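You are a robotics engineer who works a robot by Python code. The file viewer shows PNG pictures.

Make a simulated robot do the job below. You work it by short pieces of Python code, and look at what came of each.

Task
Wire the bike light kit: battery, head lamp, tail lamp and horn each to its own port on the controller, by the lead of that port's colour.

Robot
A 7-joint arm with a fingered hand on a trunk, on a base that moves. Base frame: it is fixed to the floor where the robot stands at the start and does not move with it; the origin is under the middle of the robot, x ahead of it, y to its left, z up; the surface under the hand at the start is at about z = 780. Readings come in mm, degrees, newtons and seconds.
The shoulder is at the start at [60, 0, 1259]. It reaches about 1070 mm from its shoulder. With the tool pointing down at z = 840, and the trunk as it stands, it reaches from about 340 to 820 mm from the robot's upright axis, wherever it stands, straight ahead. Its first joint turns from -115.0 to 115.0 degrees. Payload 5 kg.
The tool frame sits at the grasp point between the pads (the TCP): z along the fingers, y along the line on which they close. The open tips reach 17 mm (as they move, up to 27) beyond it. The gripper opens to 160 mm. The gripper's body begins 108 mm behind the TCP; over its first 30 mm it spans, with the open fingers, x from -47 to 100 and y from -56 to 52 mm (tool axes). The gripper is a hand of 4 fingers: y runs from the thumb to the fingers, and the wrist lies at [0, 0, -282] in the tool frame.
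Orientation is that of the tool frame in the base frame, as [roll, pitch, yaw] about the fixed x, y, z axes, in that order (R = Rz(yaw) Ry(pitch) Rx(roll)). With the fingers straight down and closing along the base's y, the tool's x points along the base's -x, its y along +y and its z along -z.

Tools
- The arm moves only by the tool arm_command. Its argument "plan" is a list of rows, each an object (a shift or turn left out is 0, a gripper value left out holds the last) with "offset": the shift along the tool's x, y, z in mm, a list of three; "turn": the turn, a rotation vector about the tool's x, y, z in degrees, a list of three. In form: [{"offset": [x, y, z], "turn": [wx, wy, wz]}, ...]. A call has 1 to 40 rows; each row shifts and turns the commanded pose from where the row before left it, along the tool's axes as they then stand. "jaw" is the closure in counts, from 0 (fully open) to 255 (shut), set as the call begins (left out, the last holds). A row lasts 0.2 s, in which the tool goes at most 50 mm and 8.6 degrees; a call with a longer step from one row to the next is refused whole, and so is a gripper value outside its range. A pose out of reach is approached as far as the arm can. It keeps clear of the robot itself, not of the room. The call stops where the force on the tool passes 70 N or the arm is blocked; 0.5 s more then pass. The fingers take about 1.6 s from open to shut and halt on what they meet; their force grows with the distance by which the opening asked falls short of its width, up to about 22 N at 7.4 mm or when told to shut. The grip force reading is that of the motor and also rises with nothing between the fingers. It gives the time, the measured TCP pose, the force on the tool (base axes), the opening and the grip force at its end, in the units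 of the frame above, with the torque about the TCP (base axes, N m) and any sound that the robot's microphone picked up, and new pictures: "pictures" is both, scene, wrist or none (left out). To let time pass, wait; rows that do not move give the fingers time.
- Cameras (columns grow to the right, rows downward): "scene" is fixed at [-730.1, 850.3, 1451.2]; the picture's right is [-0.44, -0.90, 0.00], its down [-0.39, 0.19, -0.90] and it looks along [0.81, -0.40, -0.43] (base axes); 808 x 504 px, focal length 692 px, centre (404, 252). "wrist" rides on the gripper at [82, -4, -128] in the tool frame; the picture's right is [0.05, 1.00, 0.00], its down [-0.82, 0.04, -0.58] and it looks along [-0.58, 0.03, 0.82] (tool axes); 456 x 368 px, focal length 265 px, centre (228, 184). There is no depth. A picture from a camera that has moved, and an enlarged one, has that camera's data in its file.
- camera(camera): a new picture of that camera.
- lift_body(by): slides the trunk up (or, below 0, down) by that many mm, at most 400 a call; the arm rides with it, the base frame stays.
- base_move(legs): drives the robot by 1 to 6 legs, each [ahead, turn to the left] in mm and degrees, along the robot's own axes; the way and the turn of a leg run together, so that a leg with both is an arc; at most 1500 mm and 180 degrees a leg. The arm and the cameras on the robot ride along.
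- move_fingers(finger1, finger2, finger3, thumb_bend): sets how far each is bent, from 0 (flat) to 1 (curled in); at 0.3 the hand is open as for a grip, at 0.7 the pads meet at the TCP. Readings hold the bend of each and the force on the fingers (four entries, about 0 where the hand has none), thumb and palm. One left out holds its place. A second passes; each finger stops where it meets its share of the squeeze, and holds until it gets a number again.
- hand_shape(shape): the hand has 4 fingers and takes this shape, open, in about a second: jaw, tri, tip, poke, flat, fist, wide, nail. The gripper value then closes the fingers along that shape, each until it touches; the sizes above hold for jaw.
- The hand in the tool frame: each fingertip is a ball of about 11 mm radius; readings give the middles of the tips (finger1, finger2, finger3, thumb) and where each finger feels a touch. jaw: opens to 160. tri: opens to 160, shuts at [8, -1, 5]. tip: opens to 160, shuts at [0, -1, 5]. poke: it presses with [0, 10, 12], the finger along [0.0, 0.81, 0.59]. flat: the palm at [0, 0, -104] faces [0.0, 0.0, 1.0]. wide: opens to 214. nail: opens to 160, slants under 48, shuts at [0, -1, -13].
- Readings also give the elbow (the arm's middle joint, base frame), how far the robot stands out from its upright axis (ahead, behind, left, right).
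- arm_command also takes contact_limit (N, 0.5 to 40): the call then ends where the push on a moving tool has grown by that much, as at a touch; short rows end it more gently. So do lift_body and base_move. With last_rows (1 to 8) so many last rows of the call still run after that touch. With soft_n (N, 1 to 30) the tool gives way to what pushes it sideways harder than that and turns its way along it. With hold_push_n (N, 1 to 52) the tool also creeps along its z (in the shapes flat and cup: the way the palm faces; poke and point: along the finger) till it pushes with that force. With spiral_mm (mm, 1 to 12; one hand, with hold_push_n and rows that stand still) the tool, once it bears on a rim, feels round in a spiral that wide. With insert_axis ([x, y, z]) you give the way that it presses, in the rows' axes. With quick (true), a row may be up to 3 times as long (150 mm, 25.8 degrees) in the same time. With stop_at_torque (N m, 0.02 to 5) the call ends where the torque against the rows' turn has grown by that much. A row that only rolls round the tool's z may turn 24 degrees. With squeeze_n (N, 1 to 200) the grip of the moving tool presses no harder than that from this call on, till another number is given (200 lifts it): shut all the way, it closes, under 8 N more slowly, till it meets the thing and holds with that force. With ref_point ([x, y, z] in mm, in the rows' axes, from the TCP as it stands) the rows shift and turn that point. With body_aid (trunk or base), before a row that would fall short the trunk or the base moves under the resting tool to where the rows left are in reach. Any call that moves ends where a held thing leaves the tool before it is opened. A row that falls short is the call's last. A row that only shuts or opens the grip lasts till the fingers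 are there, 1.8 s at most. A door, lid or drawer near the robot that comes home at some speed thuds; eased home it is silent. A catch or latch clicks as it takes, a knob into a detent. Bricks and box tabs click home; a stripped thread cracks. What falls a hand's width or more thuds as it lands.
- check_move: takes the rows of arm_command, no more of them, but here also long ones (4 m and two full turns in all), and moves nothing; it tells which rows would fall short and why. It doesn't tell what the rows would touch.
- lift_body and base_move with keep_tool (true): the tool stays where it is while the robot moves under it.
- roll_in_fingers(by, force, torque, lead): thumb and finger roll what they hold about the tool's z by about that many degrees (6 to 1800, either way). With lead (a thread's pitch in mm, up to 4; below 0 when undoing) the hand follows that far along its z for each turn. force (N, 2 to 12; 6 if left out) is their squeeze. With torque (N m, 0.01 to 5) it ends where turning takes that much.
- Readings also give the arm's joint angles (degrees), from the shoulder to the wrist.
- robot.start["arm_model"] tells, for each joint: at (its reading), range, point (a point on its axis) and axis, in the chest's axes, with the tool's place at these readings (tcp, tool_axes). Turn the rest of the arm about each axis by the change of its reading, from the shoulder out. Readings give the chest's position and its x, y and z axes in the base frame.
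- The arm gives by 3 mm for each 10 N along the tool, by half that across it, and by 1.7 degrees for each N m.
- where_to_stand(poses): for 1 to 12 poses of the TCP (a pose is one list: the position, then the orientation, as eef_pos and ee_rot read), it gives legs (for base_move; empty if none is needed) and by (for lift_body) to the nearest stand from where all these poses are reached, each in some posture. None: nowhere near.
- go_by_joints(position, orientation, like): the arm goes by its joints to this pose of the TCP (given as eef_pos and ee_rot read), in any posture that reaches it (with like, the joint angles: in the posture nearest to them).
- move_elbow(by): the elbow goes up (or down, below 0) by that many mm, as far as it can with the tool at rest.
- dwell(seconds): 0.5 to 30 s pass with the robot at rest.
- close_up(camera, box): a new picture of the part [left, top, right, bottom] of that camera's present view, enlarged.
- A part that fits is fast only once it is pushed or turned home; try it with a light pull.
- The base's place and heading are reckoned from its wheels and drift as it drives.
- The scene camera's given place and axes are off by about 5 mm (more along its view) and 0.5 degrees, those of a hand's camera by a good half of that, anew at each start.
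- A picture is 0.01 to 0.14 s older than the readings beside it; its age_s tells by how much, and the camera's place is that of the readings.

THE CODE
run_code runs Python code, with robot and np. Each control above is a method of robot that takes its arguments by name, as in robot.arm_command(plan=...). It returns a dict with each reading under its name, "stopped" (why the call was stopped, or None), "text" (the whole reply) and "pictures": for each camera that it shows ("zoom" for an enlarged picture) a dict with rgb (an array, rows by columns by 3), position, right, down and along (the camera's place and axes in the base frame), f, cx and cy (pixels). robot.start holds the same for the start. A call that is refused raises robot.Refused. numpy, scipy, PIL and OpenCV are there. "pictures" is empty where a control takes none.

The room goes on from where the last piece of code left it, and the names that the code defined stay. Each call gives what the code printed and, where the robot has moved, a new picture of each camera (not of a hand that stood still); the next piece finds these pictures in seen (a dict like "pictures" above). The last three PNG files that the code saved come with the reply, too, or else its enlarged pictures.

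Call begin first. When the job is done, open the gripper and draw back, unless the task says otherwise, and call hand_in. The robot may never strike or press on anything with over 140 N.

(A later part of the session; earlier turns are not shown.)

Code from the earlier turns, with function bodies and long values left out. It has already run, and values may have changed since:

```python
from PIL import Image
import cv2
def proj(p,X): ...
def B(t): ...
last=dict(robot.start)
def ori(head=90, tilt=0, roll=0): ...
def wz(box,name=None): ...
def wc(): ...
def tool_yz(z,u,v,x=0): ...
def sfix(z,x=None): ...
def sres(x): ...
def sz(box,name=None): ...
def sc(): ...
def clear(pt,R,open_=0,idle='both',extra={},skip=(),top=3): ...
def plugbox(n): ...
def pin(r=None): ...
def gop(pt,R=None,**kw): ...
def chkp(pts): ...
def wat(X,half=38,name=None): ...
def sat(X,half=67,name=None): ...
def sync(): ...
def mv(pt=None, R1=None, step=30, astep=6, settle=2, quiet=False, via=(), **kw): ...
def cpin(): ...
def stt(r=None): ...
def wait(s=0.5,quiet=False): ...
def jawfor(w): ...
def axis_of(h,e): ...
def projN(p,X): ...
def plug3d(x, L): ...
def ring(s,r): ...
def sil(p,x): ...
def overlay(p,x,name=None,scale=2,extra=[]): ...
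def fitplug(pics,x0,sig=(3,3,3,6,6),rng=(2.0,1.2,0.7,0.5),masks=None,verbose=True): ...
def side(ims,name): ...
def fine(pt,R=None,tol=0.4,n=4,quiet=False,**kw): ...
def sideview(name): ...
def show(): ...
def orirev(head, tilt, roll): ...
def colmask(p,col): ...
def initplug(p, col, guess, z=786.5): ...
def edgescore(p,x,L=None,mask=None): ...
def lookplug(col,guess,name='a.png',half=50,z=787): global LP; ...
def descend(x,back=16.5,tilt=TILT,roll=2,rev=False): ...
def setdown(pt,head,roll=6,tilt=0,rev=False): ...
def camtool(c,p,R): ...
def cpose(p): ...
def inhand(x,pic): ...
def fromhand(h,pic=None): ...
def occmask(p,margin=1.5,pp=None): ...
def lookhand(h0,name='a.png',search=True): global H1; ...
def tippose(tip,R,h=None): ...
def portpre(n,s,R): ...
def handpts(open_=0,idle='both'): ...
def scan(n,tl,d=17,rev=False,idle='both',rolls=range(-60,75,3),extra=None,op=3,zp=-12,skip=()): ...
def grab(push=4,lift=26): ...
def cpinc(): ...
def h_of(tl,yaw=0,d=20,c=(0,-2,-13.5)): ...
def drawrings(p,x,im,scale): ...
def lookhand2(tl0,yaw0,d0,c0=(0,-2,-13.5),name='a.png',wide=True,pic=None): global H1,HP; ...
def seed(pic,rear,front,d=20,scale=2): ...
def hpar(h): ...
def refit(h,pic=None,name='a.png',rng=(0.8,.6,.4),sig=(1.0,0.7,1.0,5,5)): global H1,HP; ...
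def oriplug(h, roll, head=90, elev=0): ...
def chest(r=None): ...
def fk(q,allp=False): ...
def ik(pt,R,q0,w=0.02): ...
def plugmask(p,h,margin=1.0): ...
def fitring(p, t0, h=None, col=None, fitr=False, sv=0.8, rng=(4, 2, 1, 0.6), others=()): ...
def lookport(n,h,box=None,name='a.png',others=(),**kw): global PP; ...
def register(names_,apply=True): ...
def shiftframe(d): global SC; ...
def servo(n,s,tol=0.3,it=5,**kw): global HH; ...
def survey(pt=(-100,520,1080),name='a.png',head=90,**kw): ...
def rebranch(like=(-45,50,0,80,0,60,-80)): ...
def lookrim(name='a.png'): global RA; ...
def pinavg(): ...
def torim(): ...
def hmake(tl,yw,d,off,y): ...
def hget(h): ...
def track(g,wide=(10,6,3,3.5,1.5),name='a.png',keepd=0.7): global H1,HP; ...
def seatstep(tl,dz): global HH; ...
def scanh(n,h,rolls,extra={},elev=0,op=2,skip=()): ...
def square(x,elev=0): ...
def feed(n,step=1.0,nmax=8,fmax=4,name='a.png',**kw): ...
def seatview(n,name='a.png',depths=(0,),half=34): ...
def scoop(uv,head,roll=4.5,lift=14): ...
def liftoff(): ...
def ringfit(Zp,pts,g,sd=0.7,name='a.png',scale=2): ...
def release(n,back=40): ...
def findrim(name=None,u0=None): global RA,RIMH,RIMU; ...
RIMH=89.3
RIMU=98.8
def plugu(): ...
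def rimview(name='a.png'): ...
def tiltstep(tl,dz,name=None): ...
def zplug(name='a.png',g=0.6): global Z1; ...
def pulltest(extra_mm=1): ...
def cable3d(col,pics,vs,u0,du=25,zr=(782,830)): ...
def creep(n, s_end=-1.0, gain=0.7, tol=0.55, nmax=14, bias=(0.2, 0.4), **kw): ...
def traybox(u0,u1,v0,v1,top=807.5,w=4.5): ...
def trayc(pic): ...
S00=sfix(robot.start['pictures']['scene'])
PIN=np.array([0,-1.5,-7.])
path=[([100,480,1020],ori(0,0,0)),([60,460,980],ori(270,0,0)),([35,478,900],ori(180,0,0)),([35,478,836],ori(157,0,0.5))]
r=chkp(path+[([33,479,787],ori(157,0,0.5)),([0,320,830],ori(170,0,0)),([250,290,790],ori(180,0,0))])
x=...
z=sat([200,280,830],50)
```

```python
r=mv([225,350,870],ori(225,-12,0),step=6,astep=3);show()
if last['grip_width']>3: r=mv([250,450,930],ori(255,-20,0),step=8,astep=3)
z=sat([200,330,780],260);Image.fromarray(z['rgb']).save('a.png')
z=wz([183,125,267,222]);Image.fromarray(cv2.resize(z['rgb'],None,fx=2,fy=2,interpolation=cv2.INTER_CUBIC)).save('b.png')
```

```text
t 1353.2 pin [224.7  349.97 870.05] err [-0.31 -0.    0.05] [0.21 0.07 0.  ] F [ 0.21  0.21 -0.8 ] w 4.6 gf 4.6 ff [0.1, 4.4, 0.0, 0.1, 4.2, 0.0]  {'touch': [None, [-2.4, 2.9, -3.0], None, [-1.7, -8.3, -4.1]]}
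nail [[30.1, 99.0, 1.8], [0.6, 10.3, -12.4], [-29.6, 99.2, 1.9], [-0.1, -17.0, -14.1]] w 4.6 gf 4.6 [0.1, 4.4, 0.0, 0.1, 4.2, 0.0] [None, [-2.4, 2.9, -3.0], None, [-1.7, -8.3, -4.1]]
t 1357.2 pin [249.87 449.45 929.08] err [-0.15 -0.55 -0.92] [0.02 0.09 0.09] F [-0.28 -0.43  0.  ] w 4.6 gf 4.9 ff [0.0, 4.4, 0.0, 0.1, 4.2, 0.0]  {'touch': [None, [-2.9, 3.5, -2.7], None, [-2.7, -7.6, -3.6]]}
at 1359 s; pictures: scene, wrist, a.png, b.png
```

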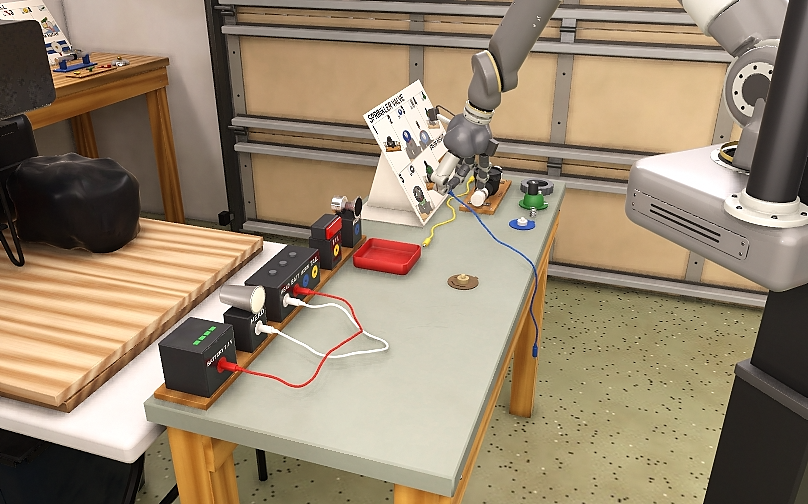

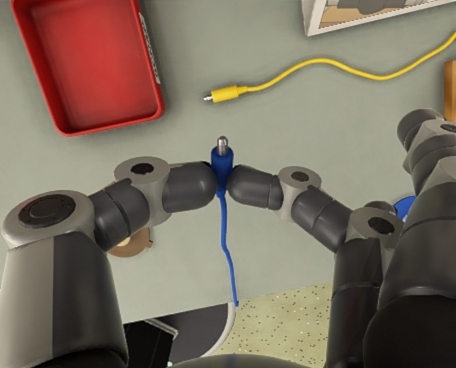

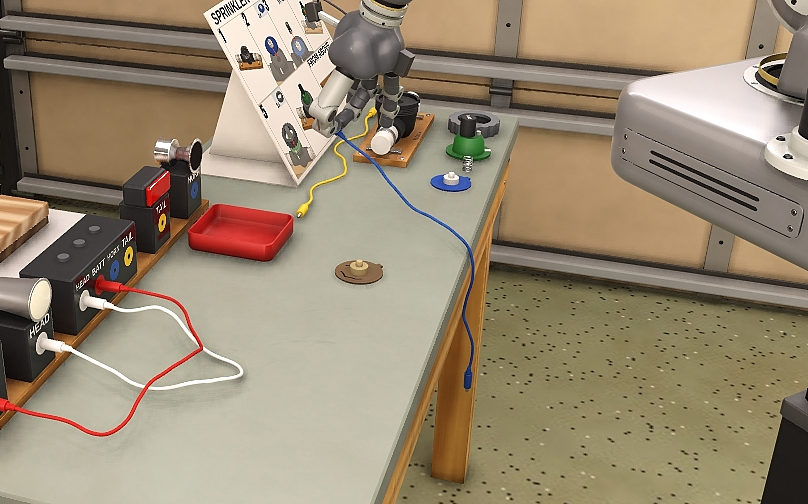

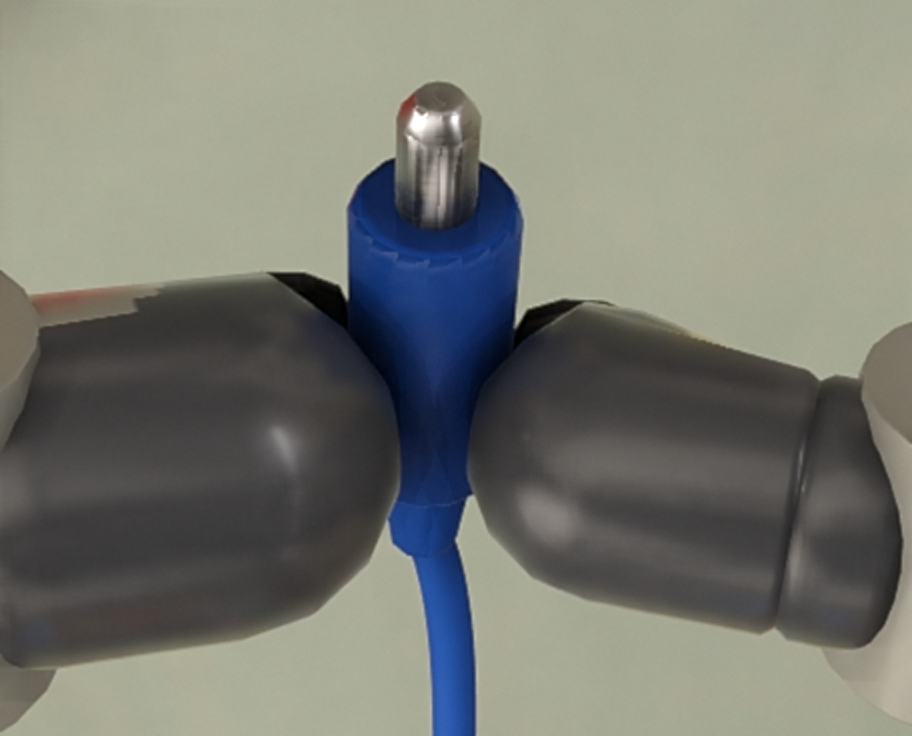

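```python
r=mv([215,545,1010],ori(268,-28,0),step=8,astep=3);show()
z=sat([200,300,780],160);Image.fromarray(z['rgb']).save('b.png')
if last['grip_width']>3: r=mv([200,590,1140],step=4,contact_limit=2)
z=sat([200,330,830],260);Image.fromarray(z['rgb']).save('a.png')
```

```text
t 1365.1 pin [ 214.75  544.41 1012.38] err [-0.24 -0.59  2.38] [-0.   -0.09  0.01] F [-0.49 -0.78 -0.3 ] w 4.6 gf 4.9 ff [0.1, 4.2, 0.0, 0.0, 4.1, 0.0]  {'touch': [None, [-2.4, 2.9, -2.4], None, [-2.6, -8.5, -3.6]]}
nail [[30.1, 99.0, 1.8], [0.6, 10.3, -12.4], [-29.6, 99.2, 1.9], [-0.1, -17.0, -14.1]] w 4.6 gf 4.9 [0.1, 4.2, 0.0, 0.0, 4.1, 0.0] [None, [-2.4, 2.9, -2.4], None, [-2.6, -8.5, -3.6]]
t 1373.8 pin [ 197.49  588.4  1141.98] err [-2.51 -1.6   1.98] [-0.   -0.09  0.01] F [-0.36  0.35 -0.6 ] w 3.3 gf 5.5 ff [0.0, 3.7, 0.0, 0.1, 3.7, 0.0]  {'touch': [None, [0.8, 2.8, -2.6], None, [0.3, -9.4, -2.9]]}
at 1374 s; pictures: scene, wrist, b.png, a.png
```

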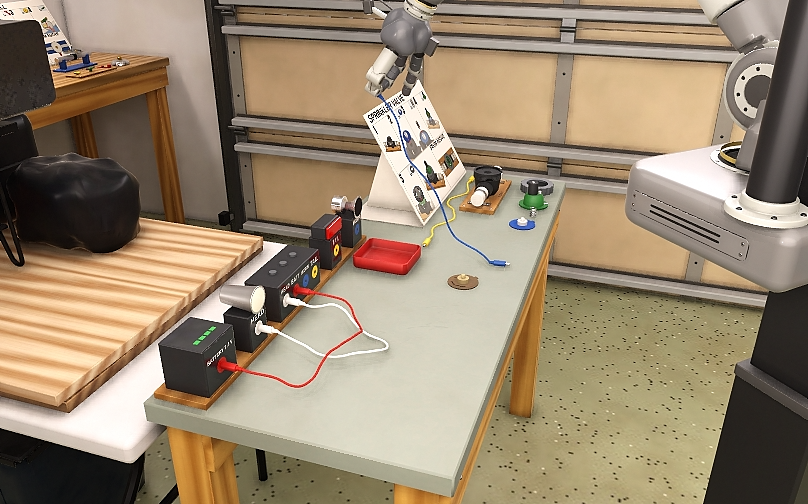

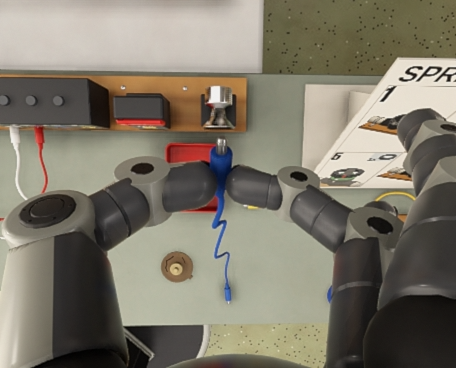

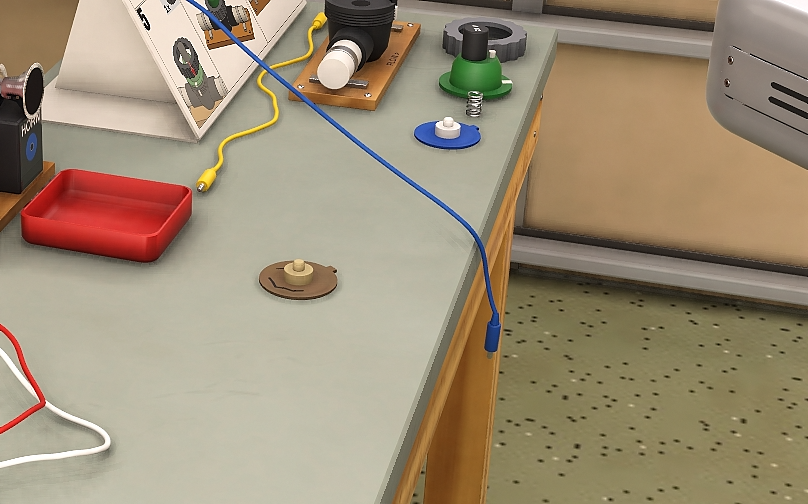

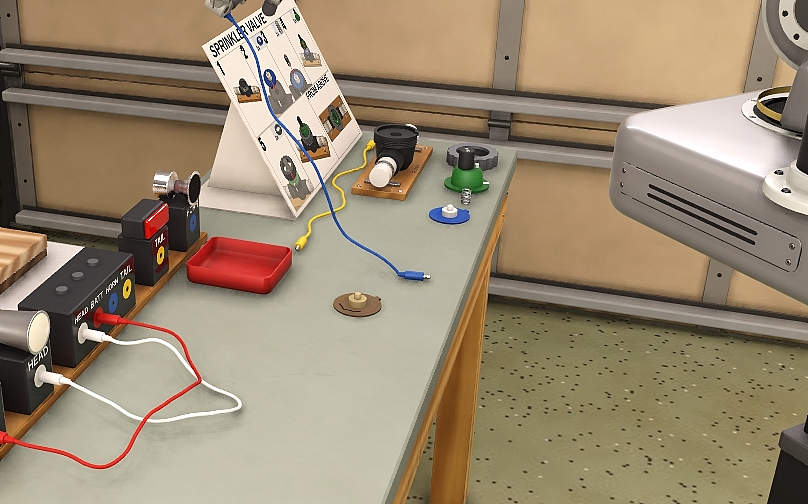

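```python
z=wz([183,125,267,222]);Image.fromarray(cv2.resize(z['rgb'],None,fx=2,fy=2,interpolation=cv2.INTER_CUBIC)).save('a.png')
z=sat(pin(),45);Image.fromarray(z['rgb']).save('c.png');show()
```

```text
nail [[30.1, 99.0, 1.8], [1.3, 10.1, -10.9], [-29.6, 99.2, 1.9], [-0.1, -17.0, -14.1]] w 3.3 gf 5.5 [0.0, 3.7, 0.0, 0.1, 3.7, 0.0] [None, [0.8, 2.8, -2.6], None, [0.3, -9.4, -2.9]]
at 1374 s; pictures: a.png, c.png
```

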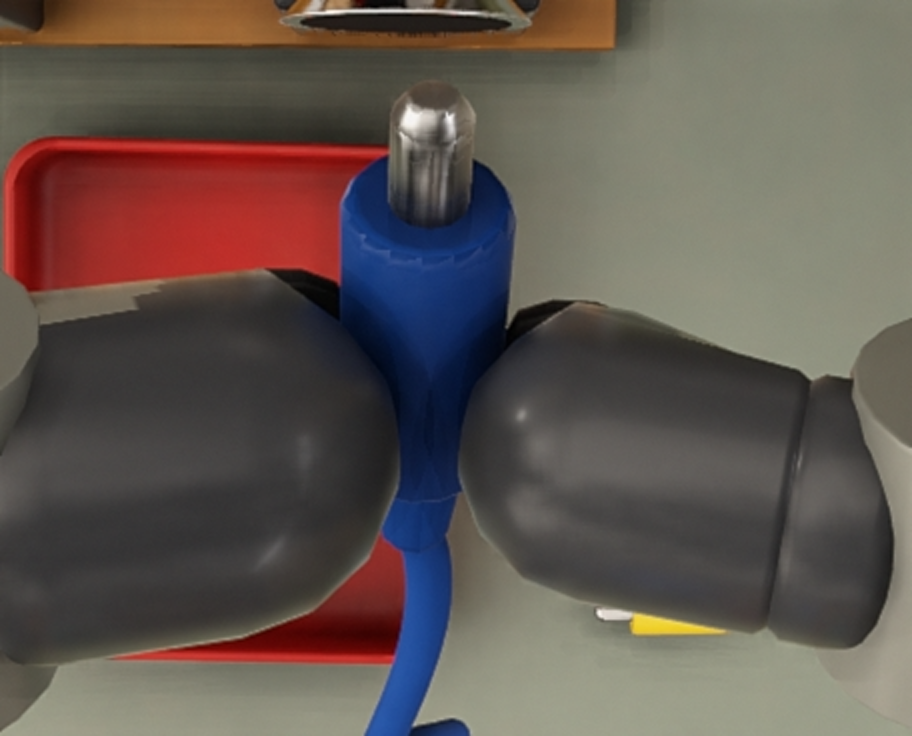

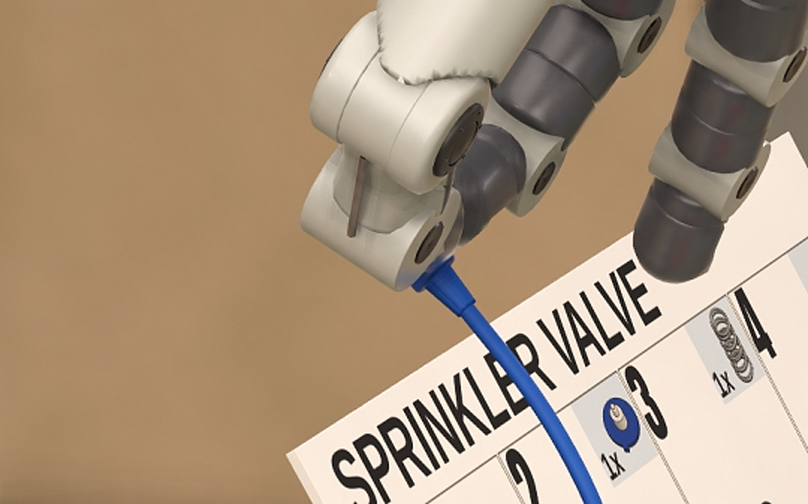

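```python
r=mv([60,540,1020],ori(310,-25,0),step=14,astep=5,quiet=True);show()
if last['grip_width']>1.5: r=mv([-90,482,850],ori(338,-8,4),via=[([-30,510,930],ori(330,-18,0))],step=14,astep=5)
z=sat([60,430,800],220);Image.fromarray(z['rgb']).save('a.png')
```

```text
nail [[30.1, 99.0, 1.8], [1.3, 10.1, -10.9], [-29.6, 99.2, 1.9], [-0.1, -17.0, -14.1]] w 3.2 gf 4.9 [0.0, 3.7, 0.1, 0.0, 3.7, 0.1] [None, [0.7, 3.4, -1.9], None, [-0.1, -7.4, -2.5]]
t 1381.3 pin [-91.51 482.86 851.6 ] err [-1.49  0.91  1.61] [ 0.4  -0.24  0.03] F [ 0.7   0.43 -0.4 ] w 3.2 gf 5.1 ff [0.0, 4.7, 0.0, 0.0, 4.7, 0.1]  {'touch': [None, [0.8, 2.9, -2.1], None, [0.0, -8.2, -1.7]]}
at 1381 s; pictures: scene, wrist, a.png
```

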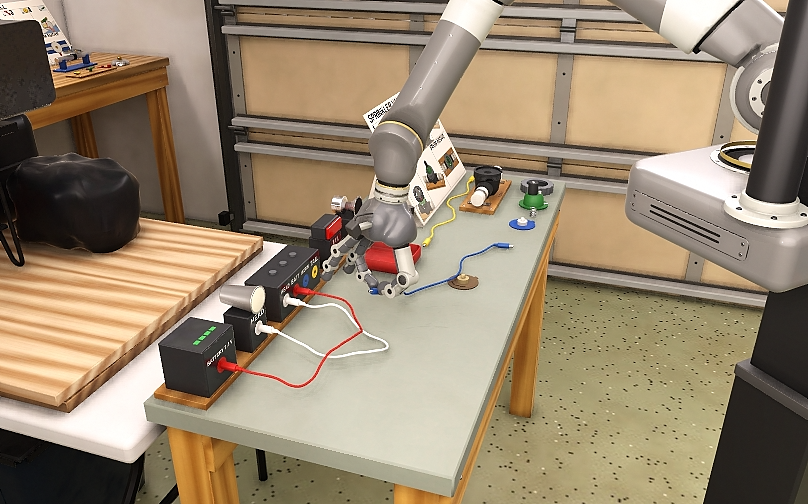

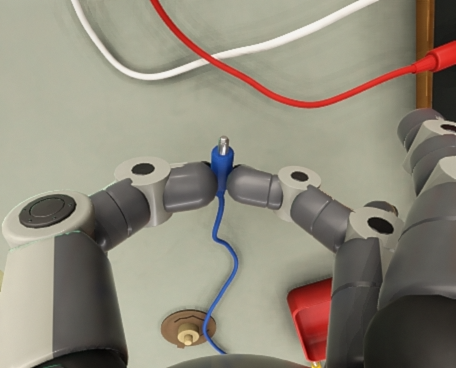

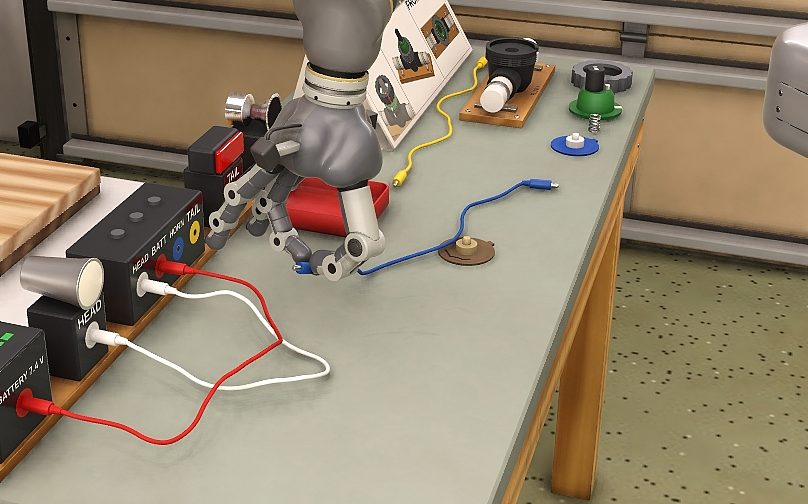

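```python
mv([-88,486,812],ori(340,-3,5),step=8,quiet=True)
mv(cpin()+[0,0,-26],step=2,contact_limit=2,settle=0)
mv(jaw=jawfor(24),settle=6,quiet=True)
mv(cpin()+[0,0,70],step=10,quiet=True);sync()
mv([60,450,1000],ori(60,0,0),step=25,astep=8,quiet=True)
A=survey((90,470,1120),u0=-260,u1=520,v0=230,v1=680,s=1.5)
```

```text
t 1385.8 pin [-89.52 487.67 792.12] err [0. 0. 0.] [0. 0. 0.] F [ 0.7   0.29 -0.2 ] w 2.9 gf 5.1 ff [0.0, 4.2, 0.1, 0.0, 4.3, 0.0] STOP: stopped in row 13: the force on the tool changed by as much as was asked; the commanded pose now lies on the row's line, as far along as the tool got {'touch': [None, [-2.0, 3.1, -2.2], None, [-2.3, -7.5, -3.1]]}
at 1397 s; pictures: scene, wrist, a.png
```

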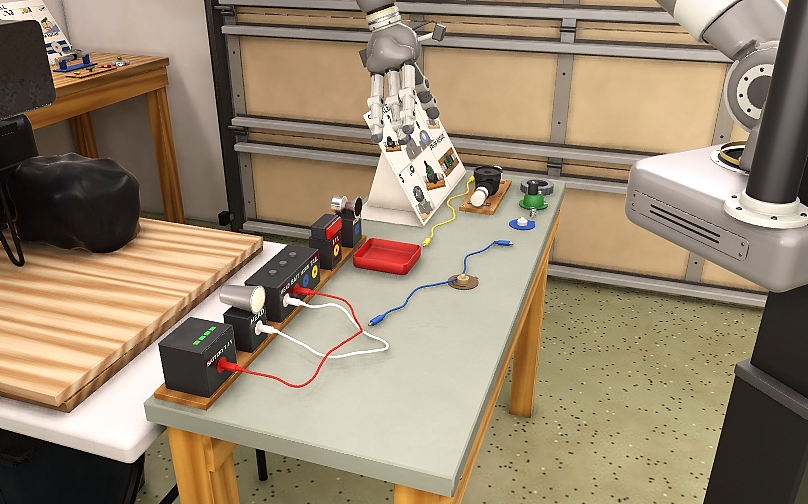

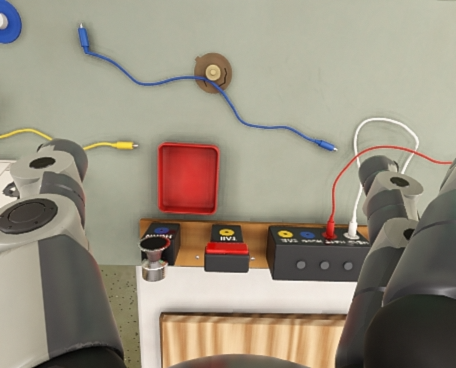

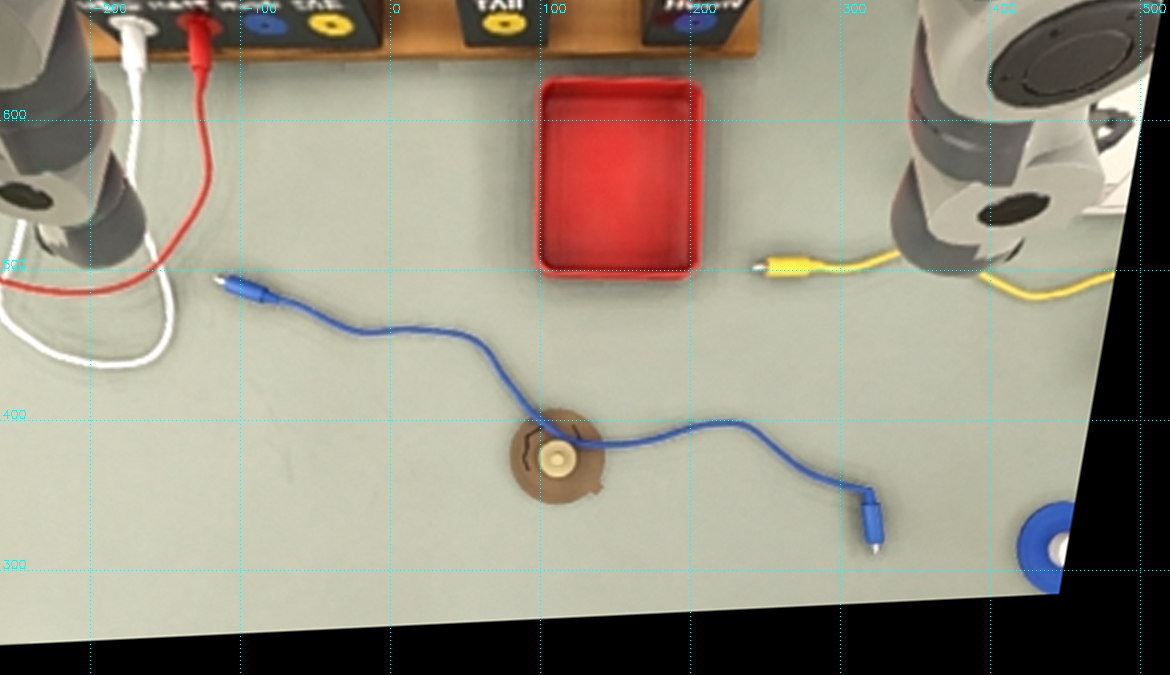

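```python
path=[([-80,480,980],ori(120,0,0)),([-95,486,900],ori(160,0,0)),([-95,486,838],ori(160,0,0.5))]
r=chkp(path+[([-95,486,787],ori(160,0,0.5)),([-50,480,950],ori(140,0,0)),([90,550,850],ori(90,0,0))])
if 'short' not in r['text']:
    mv(*path[-1],via=path[:-1],step=25,astep=8,jaw=jawfor(24));sync();print(last['joint angles'])
    x=lookplug('b',[-97,487,160]);print(x)
```

```text
10 every row is in reach

t 1401.2 pin [-92.9  486.92 837.59] err [ 2.11  0.91 -0.41] [-0.07 -0.19 -0.24] F [-0.21 -0.07  0.9 ] w 24.4 gf 0.1 ff [0.0, 0.0, 0.0, 0.1, 0.0, 0.0]  
[-16.6, 66.6, 38.0, 91.2, -68.8, 50.5, -136.4]
init [-110.18  490.09  787.    160.      0.  ] (np.float64(4.36824043274473), array([-109.71,  489.92,  787.  ,  160.  ,    0.  ]))
fit [-110.31  489.8   785.7   160.51   -0.73] med resid mm [0.08]
[-110.31  489.8   785.7   160.51   -0.73]
at 1402 s; pictures: scene, wrist, a.png
```

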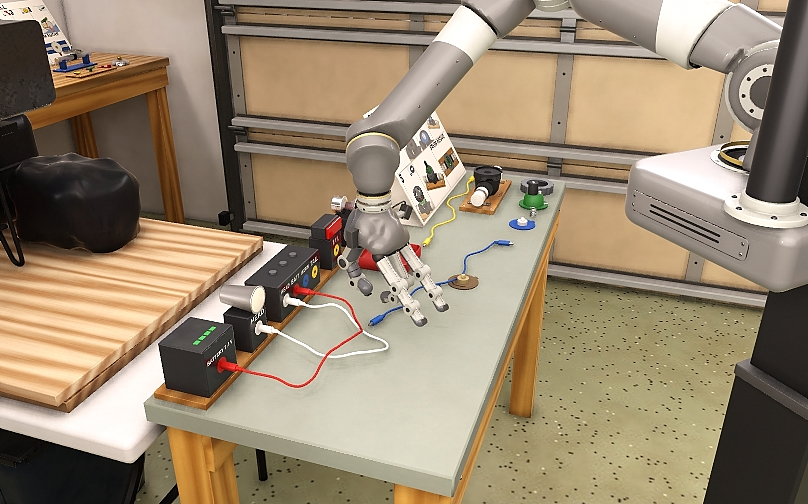

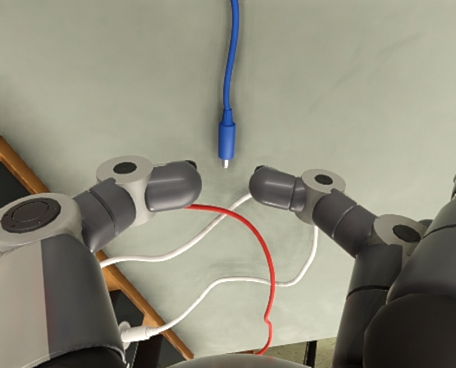

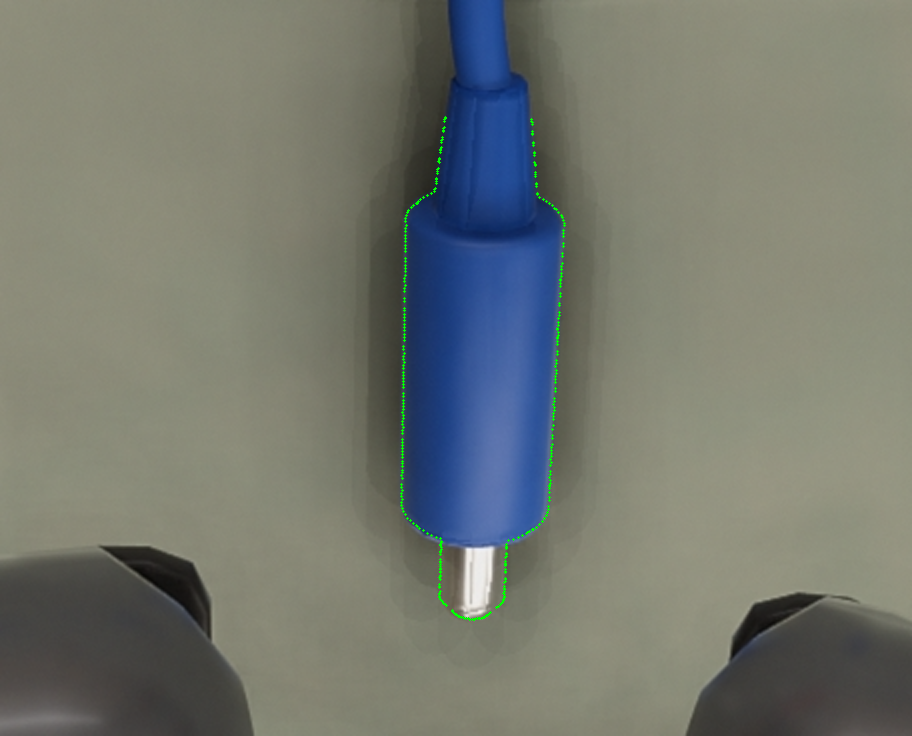

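```python
descend(x,back=18,tilt=0,roll=0.5)
grab(lift=40)
COL='b'
HH=lookhand((np.array([-18,-1,-7.]),np.array([-1,0,0.])),name=None)
HH=track(hget(HH),wide=(4,3,1.5,1.5,1),name='c.png')
mv([-40,520,960],ori(130,0,0),via=[([-85,490,880],None)],step=10,astep=4,quiet=True)
mv([40,540,960],ori(90,0,0),step=10,astep=4)
z=sat([200,400,820],220);Image.fromarray(z['rgb']).save('a.png')
```

```text
t 1406.8 pin [-91.58 483.   785.68] err [0. 0. 0.] [0. 0. 0.] F [ 1.07 -0.48  1.5 ] w 24.4 gf 0.0 ff [0.1, 0.0, 0.1, 0.0, 1.6, 0.0] STOP: stopped in row 10: the force on the tool changed by as much as was asked; the commanded pose now lies on the row's line, as far along as the tool got {'touch': [None, None, None, [0.4, -25.3, -1.8]]}
off target [ 1.78 -0.75]
nail [[29.6, 125.3, -15.3], [-0.7, 23.5, -12.0], [-30.1, 124.2, -14.2], [0.3, -24.9, -14.0]] w 24.4 gf 0.0 [0.1, 0.0, 0.1, 0.0, 1.6, 0.0] [None, None, None, [0.4, -25.3, -1.8]]
nail [[29.6, 125.3, -15.3], [-0.7, 23.5, -12.0], [-30.1, 124.2, -14.2], [0.6, -24.1, -13.6]] w 24.4 gf 0.1 [0.0, 0.0, 0.1, 0.0, 3.1, 0.0] [None, None, None, [0.3, -24.1, -2.5]]
nail [[30.2, 112.1, -6.2], [0.1, 11.2, -12.2], [-30.4, 112.8, -5.4], [-0.2, -18.7, -13.9]] w 5.6 gf 4.8 [3.5, 3.8, 4.0, 0.0, 4.6, 0.0] [[30.3, 111.7, 3.9], [0.3, 3.6, -9.3], [-31.3, 113.3, 3.5], [0.4, -9.6, -7.6]]
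nail [[30.3, 101.7, 0.7], [0.1, 11.2, -12.2], [-30.6, 101.6, 0.6], [-0.2, -18.7, -13.9]] w 5.4 gf 5.2 [0.1, 3.7, 0.0, 0.0, 3.6, 0.1] [None, [0.8, 3.3, -8.8], None, [-0.3, -7.4, -10.4]]
in hand [-22.03  -1.46  -6.75] tip [-31.49  -1.41  -7.62] tilt -5.2 yaw 0.3
   tilt -4.5 yaw 0.2 d 20.4 off -8.8 y -1.6 tip [-31.51  -1.47  -7.32]
t 1420.8 pin [ 39.52 540.58 960.11] err [-0.46  0.56  0.1 ] [-0.1  -0.2   0.06] F [ 0.08 -0.92  0.6 ] w 5.3 gf 5.0 ff [0.0, 3.3, 0.0, 0.0, 3.5, 0.0]  {'touch': [None, [-0.1, 2.5, -9.4], None, [-0.2, -8.0, -9.9]]}
at 1421 s; pictures: scene, wrist, c.png, a.png
```

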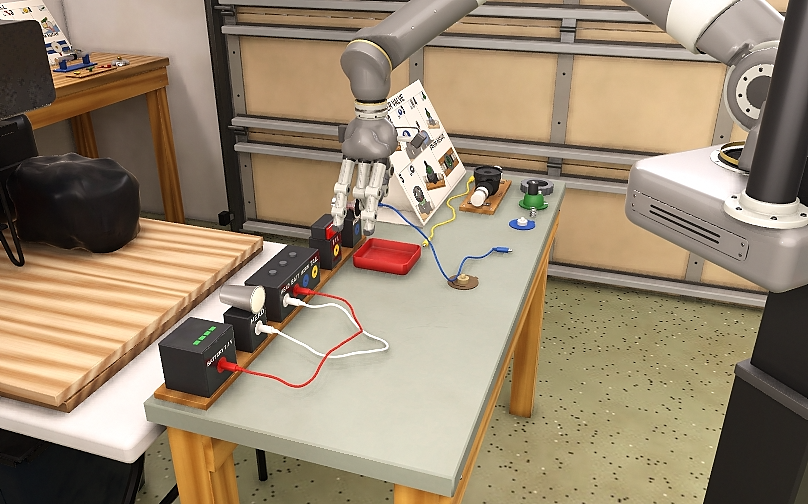

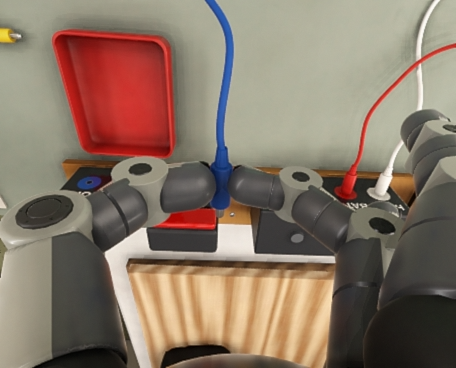

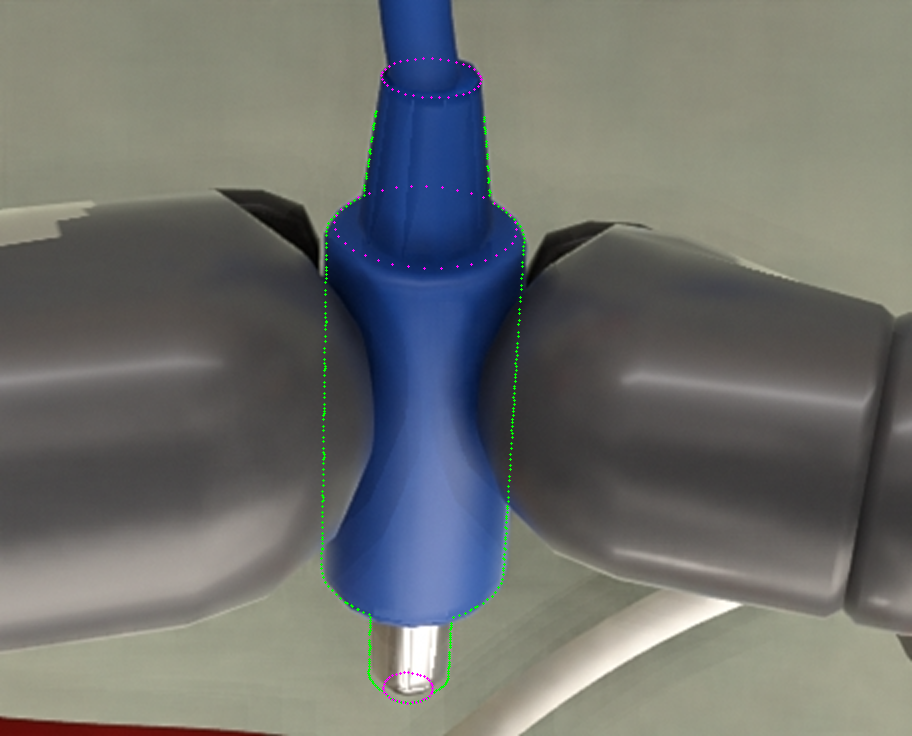

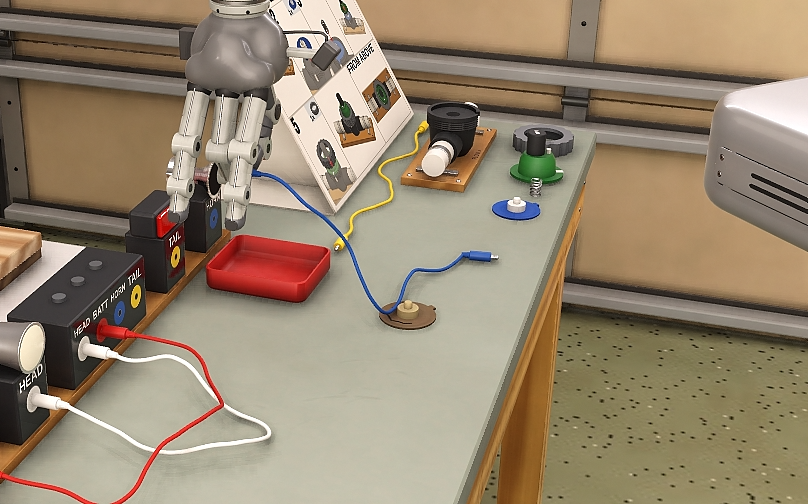

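```python
mv([200,570,1090],ori(100,0,0),via=[([80,560,1060],None)],step=14,astep=4,quiet=True)
z=sat([200,420,860],240);Image.fromarray(z['rgb']).save('b.png')
mv([105,558,880],ori(100,2,0),via=[([170,560,960],None)],step=14,astep=4)
z=sat([220,400,800],200);Image.fromarray(z['rgb']).save('a.png')
```

```text
t 1430.1 pin [105.94 555.99 880.19] err [ 0.93 -2.02  0.2 ] [-0.12  0.08 -0.44] F [ 0.07 -0.35  0.4 ] w 5.2 gf 4.9 ff [0.0, 3.0, 0.1, 0.0, 3.0, 0.0]  {'touch': [None, [0.6, 2.9, -7.7], None, [0.2, -8.3, -8.5]]}
at 1430 s; pictures: scene, wrist, b.png, a.png
```

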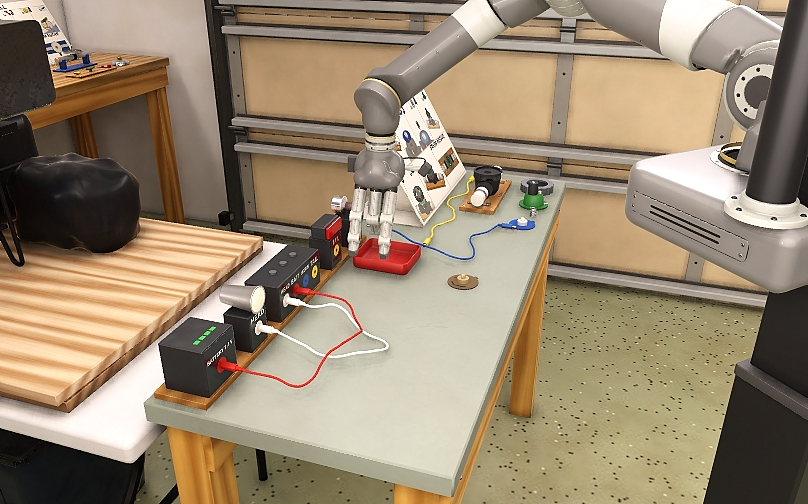

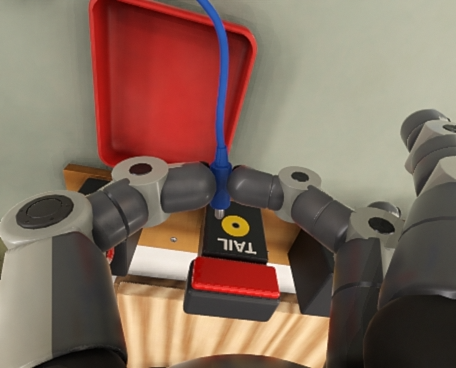

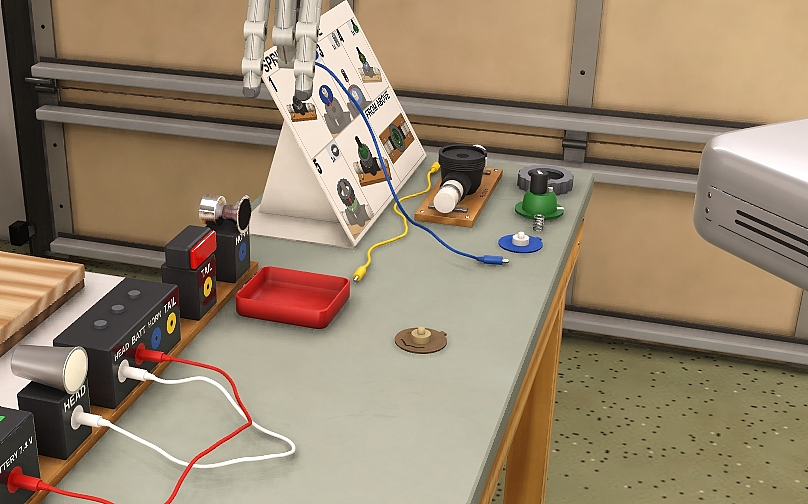

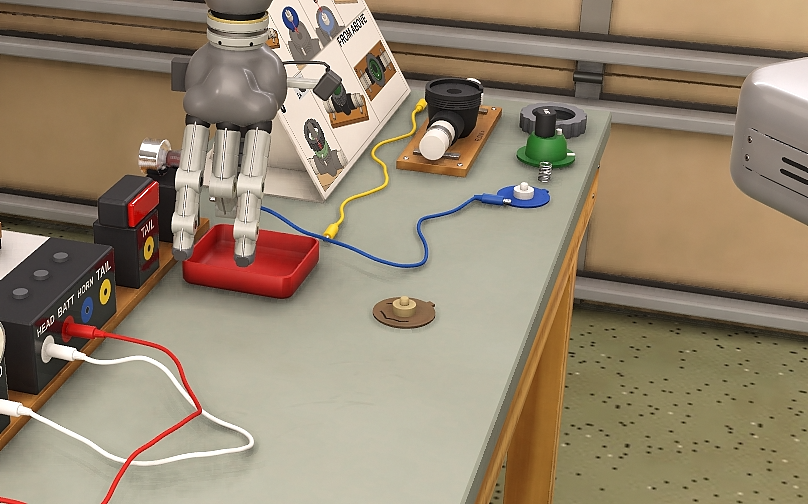

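```python
Sn=sfix(robot.camera(camera='scene')['pictures']['scene'])
def crop(p,X,h=34,k=6):
    a=proj(p,B(X));x0,y0=int(a[0]),int(a[1]);return cv2.resize(p['rgb'][y0-h:y0+h,x0-h:x0+h],None,fx=k,fy=k,interpolation=cv2.INTER_CUBIC)
im=np.vstack([np.hstack([crop(p,X) for p in(S00,Sn)]) for X in([470,315,800],[111,375,790])]);Image.fromarray(im).save('a.png')
z=sat([430,330,790],70);Image.fromarray(z['rgb']).save('b.png')
```

```text
at 1430 s; pictures: a.png, b.png
```

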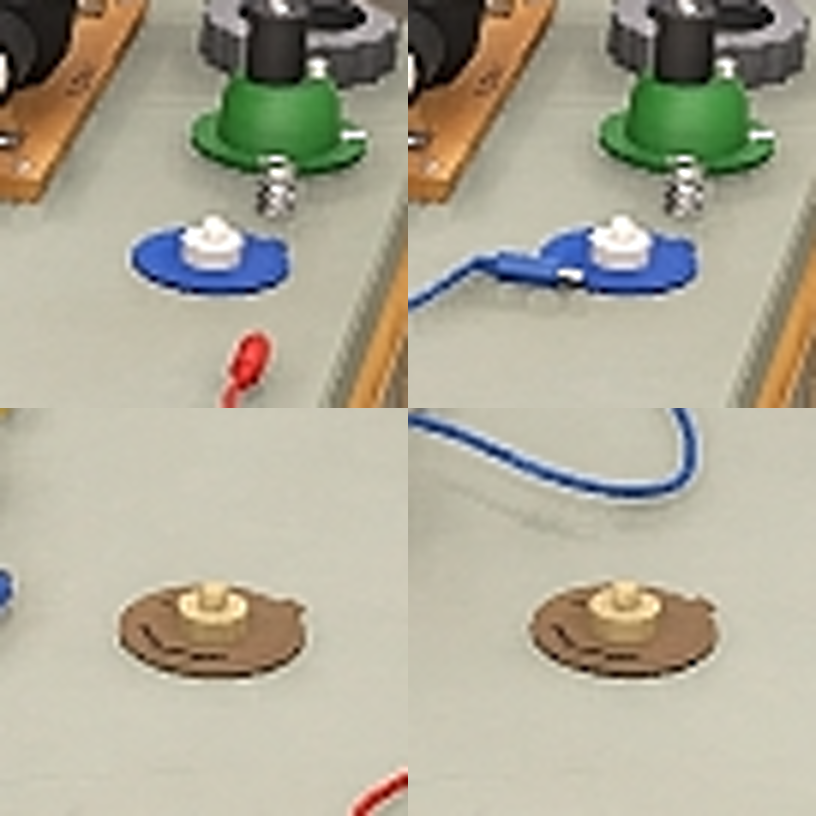

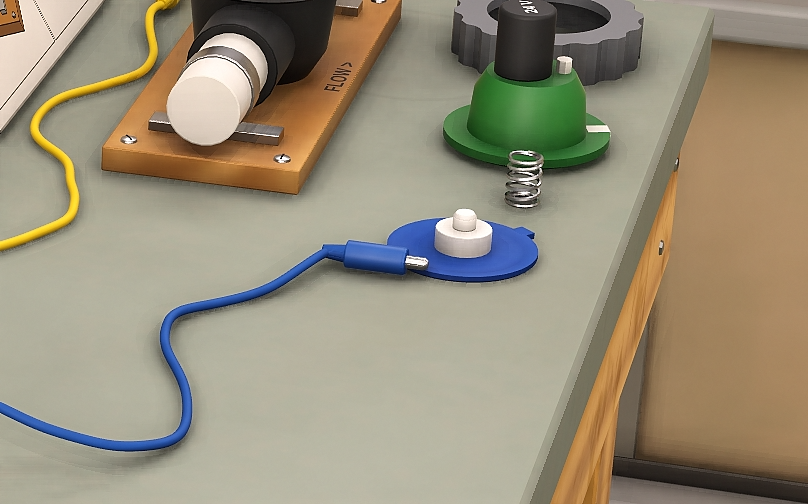

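```python
mv([RIMU+1,560,840],ori(90,2,0),step=8,astep=3);sync()
HH=track(hget(HH),wide=(4,3,1.5,1.5,1),name='b.png')
d=findrim()
mv(cpin()+[d+0.6,0,822-pin()[2]],ori(RIMH,2,0),step=4,settle=3);wait(0.5,True)
d=findrim();rimview();print(d)
z=sat([400,340,790],100);Image.fromarray(z['rgb']).save('c.png')
```

```text
t 1432.1 pin [ 96.73 558.93 839.1 ] err [-0.77 -1.06 -0.9 ] [-0.   -0.1  -0.24] F [-0.07 -0.5   0.2 ] w 5.0 gf 5.0 ff [0.1, 2.9, 0.0, 0.0, 2.9, 0.0]  {'touch': [None, [-0.3, 2.1, -8.0], None, [-0.2, -8.7, -8.9]]}
   tilt -5.9 yaw 0.5 d 19.1 off -7.4 y -1.8 tip [-30.23  -1.6   -9.41]
rim u 96.5 head 89.2 n 0 plug u 97.8
t 1434.3 pin [ 96.58 559.5  823.7 ] err [0.77 0.34 1.7 ] [-0.1 -0.1  0.1] F [-0.57  0.28 -0.3 ] w 5.0 gf 4.9 ff [0.0, 2.9, 0.0, 0.0, 2.9, 0.1]  {'touch': [None, [-0.4, 2.2, -7.8], None, [0.8, -7.9, -9.5]]}
rim u 96.5 head 89.2 n 0 plug u 97.6
plug u [ 97.56 559.19 824.26]
-1.0415020329644307
at 1435 s; pictures: scene, wrist, b.png, a.png, c.png
```

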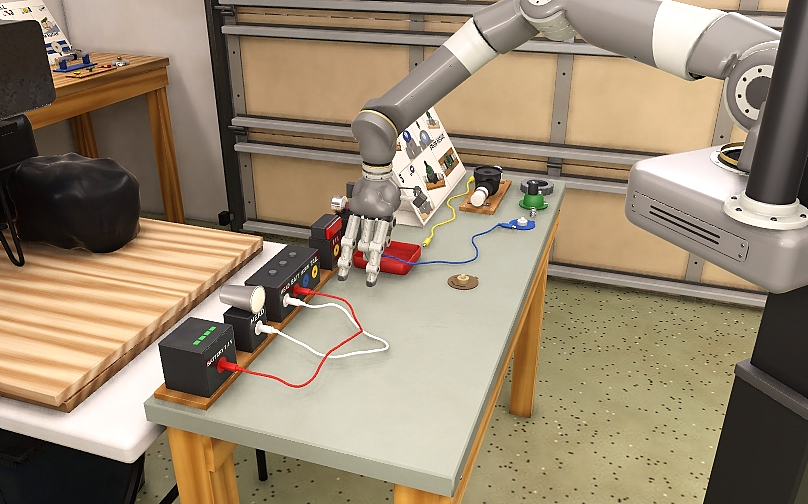

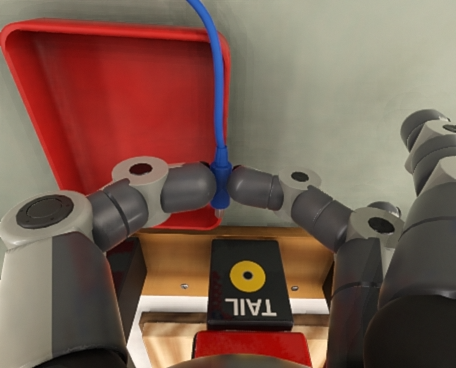

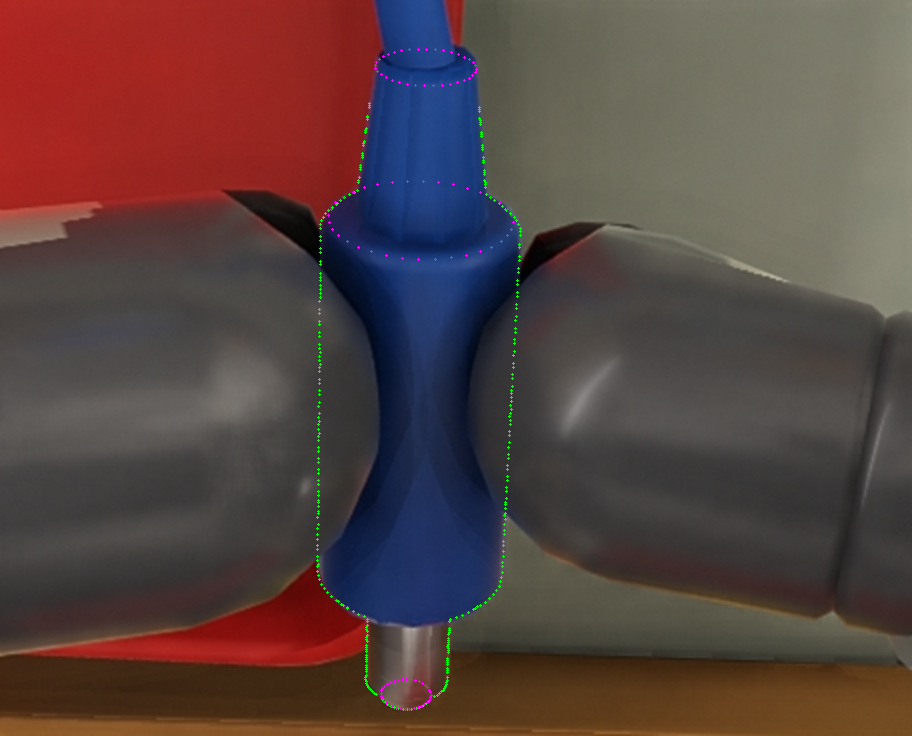

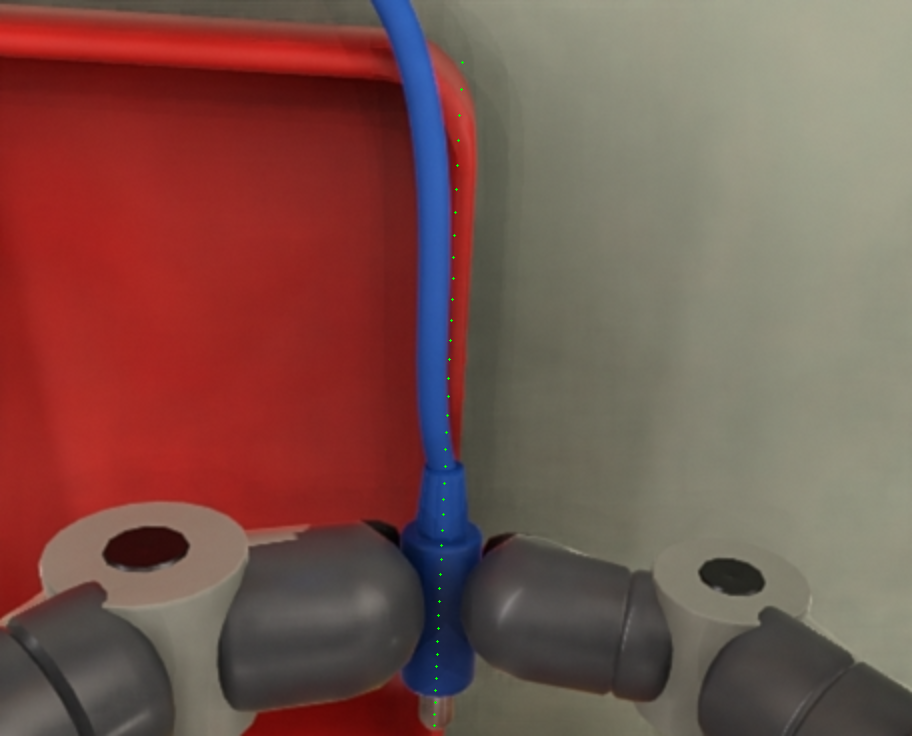

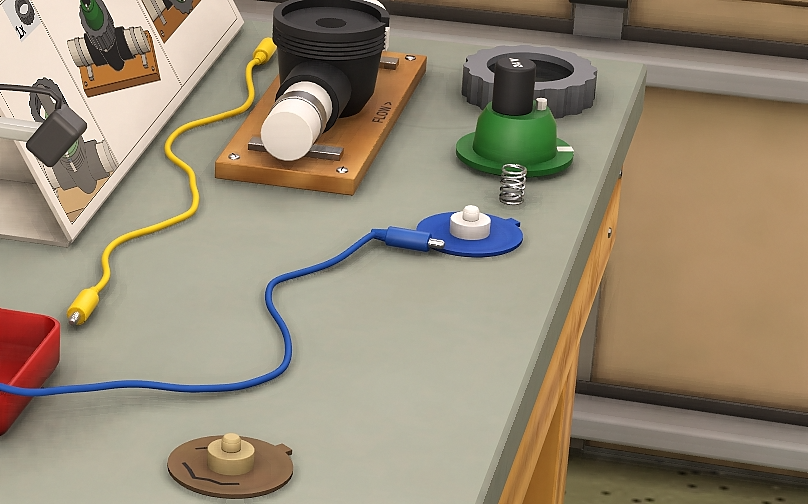

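```python
names=['mv','cpin','pin','pinavg','sync','wait','show','ori','tiltstep','liftoff','rimview','track','lookport','creep','feed','pulltest','release','seatview','oriplug','portpre','chkp','plugbox','descend','grab','lookplug','lookhand']
print(PIN,COL,cpin(),hget(HH),RIMH)
r=mv(cpin()+[-1.0,0,-14],step=1,contact_limit=2.5,settle=0);show()
rimview()
```

```text
[ 0.  -1.5 -7. ] b [ 95.83 559.14 822.  ] [-5.88  0.49 19.12 -7.36 -1.85] 89.15458469867644
t 1438.0 pin [ 97.54 561.35 814.3 ] err [0. 0. 0.] [0. 0. 0.] F [0.06 0.64 2.5 ] w 5.5 gf 4.9 ff [0.1, 3.9, 0.0, 0.0, 4.3, 0.0] STOP: stopped in row 14: the force on the tool changed by as much as was asked; the commanded pose now lies on the row's line, as far along as the tool got {'touch': [None, [-0.1, 1.8, -8.6], None, [0.6, -8.3, -9.2]]}
nail [[30.3, 101.7, 0.7], [-0.5, 9.4, -12.5], [-30.6, 101.6, 0.6], [-0.1, -17.9, -15.5]] w 5.5 gf 4.9 [0.1, 3.9, 0.0, 0.0, 4.3, 0.0] [None, [-0.1, 1.8, -8.6], None, [0.6, -8.3, -9.2]]
plug u [ 97.05 560.72 814.94]
at 1438 s; pictures: scene, wrist, a.png
```

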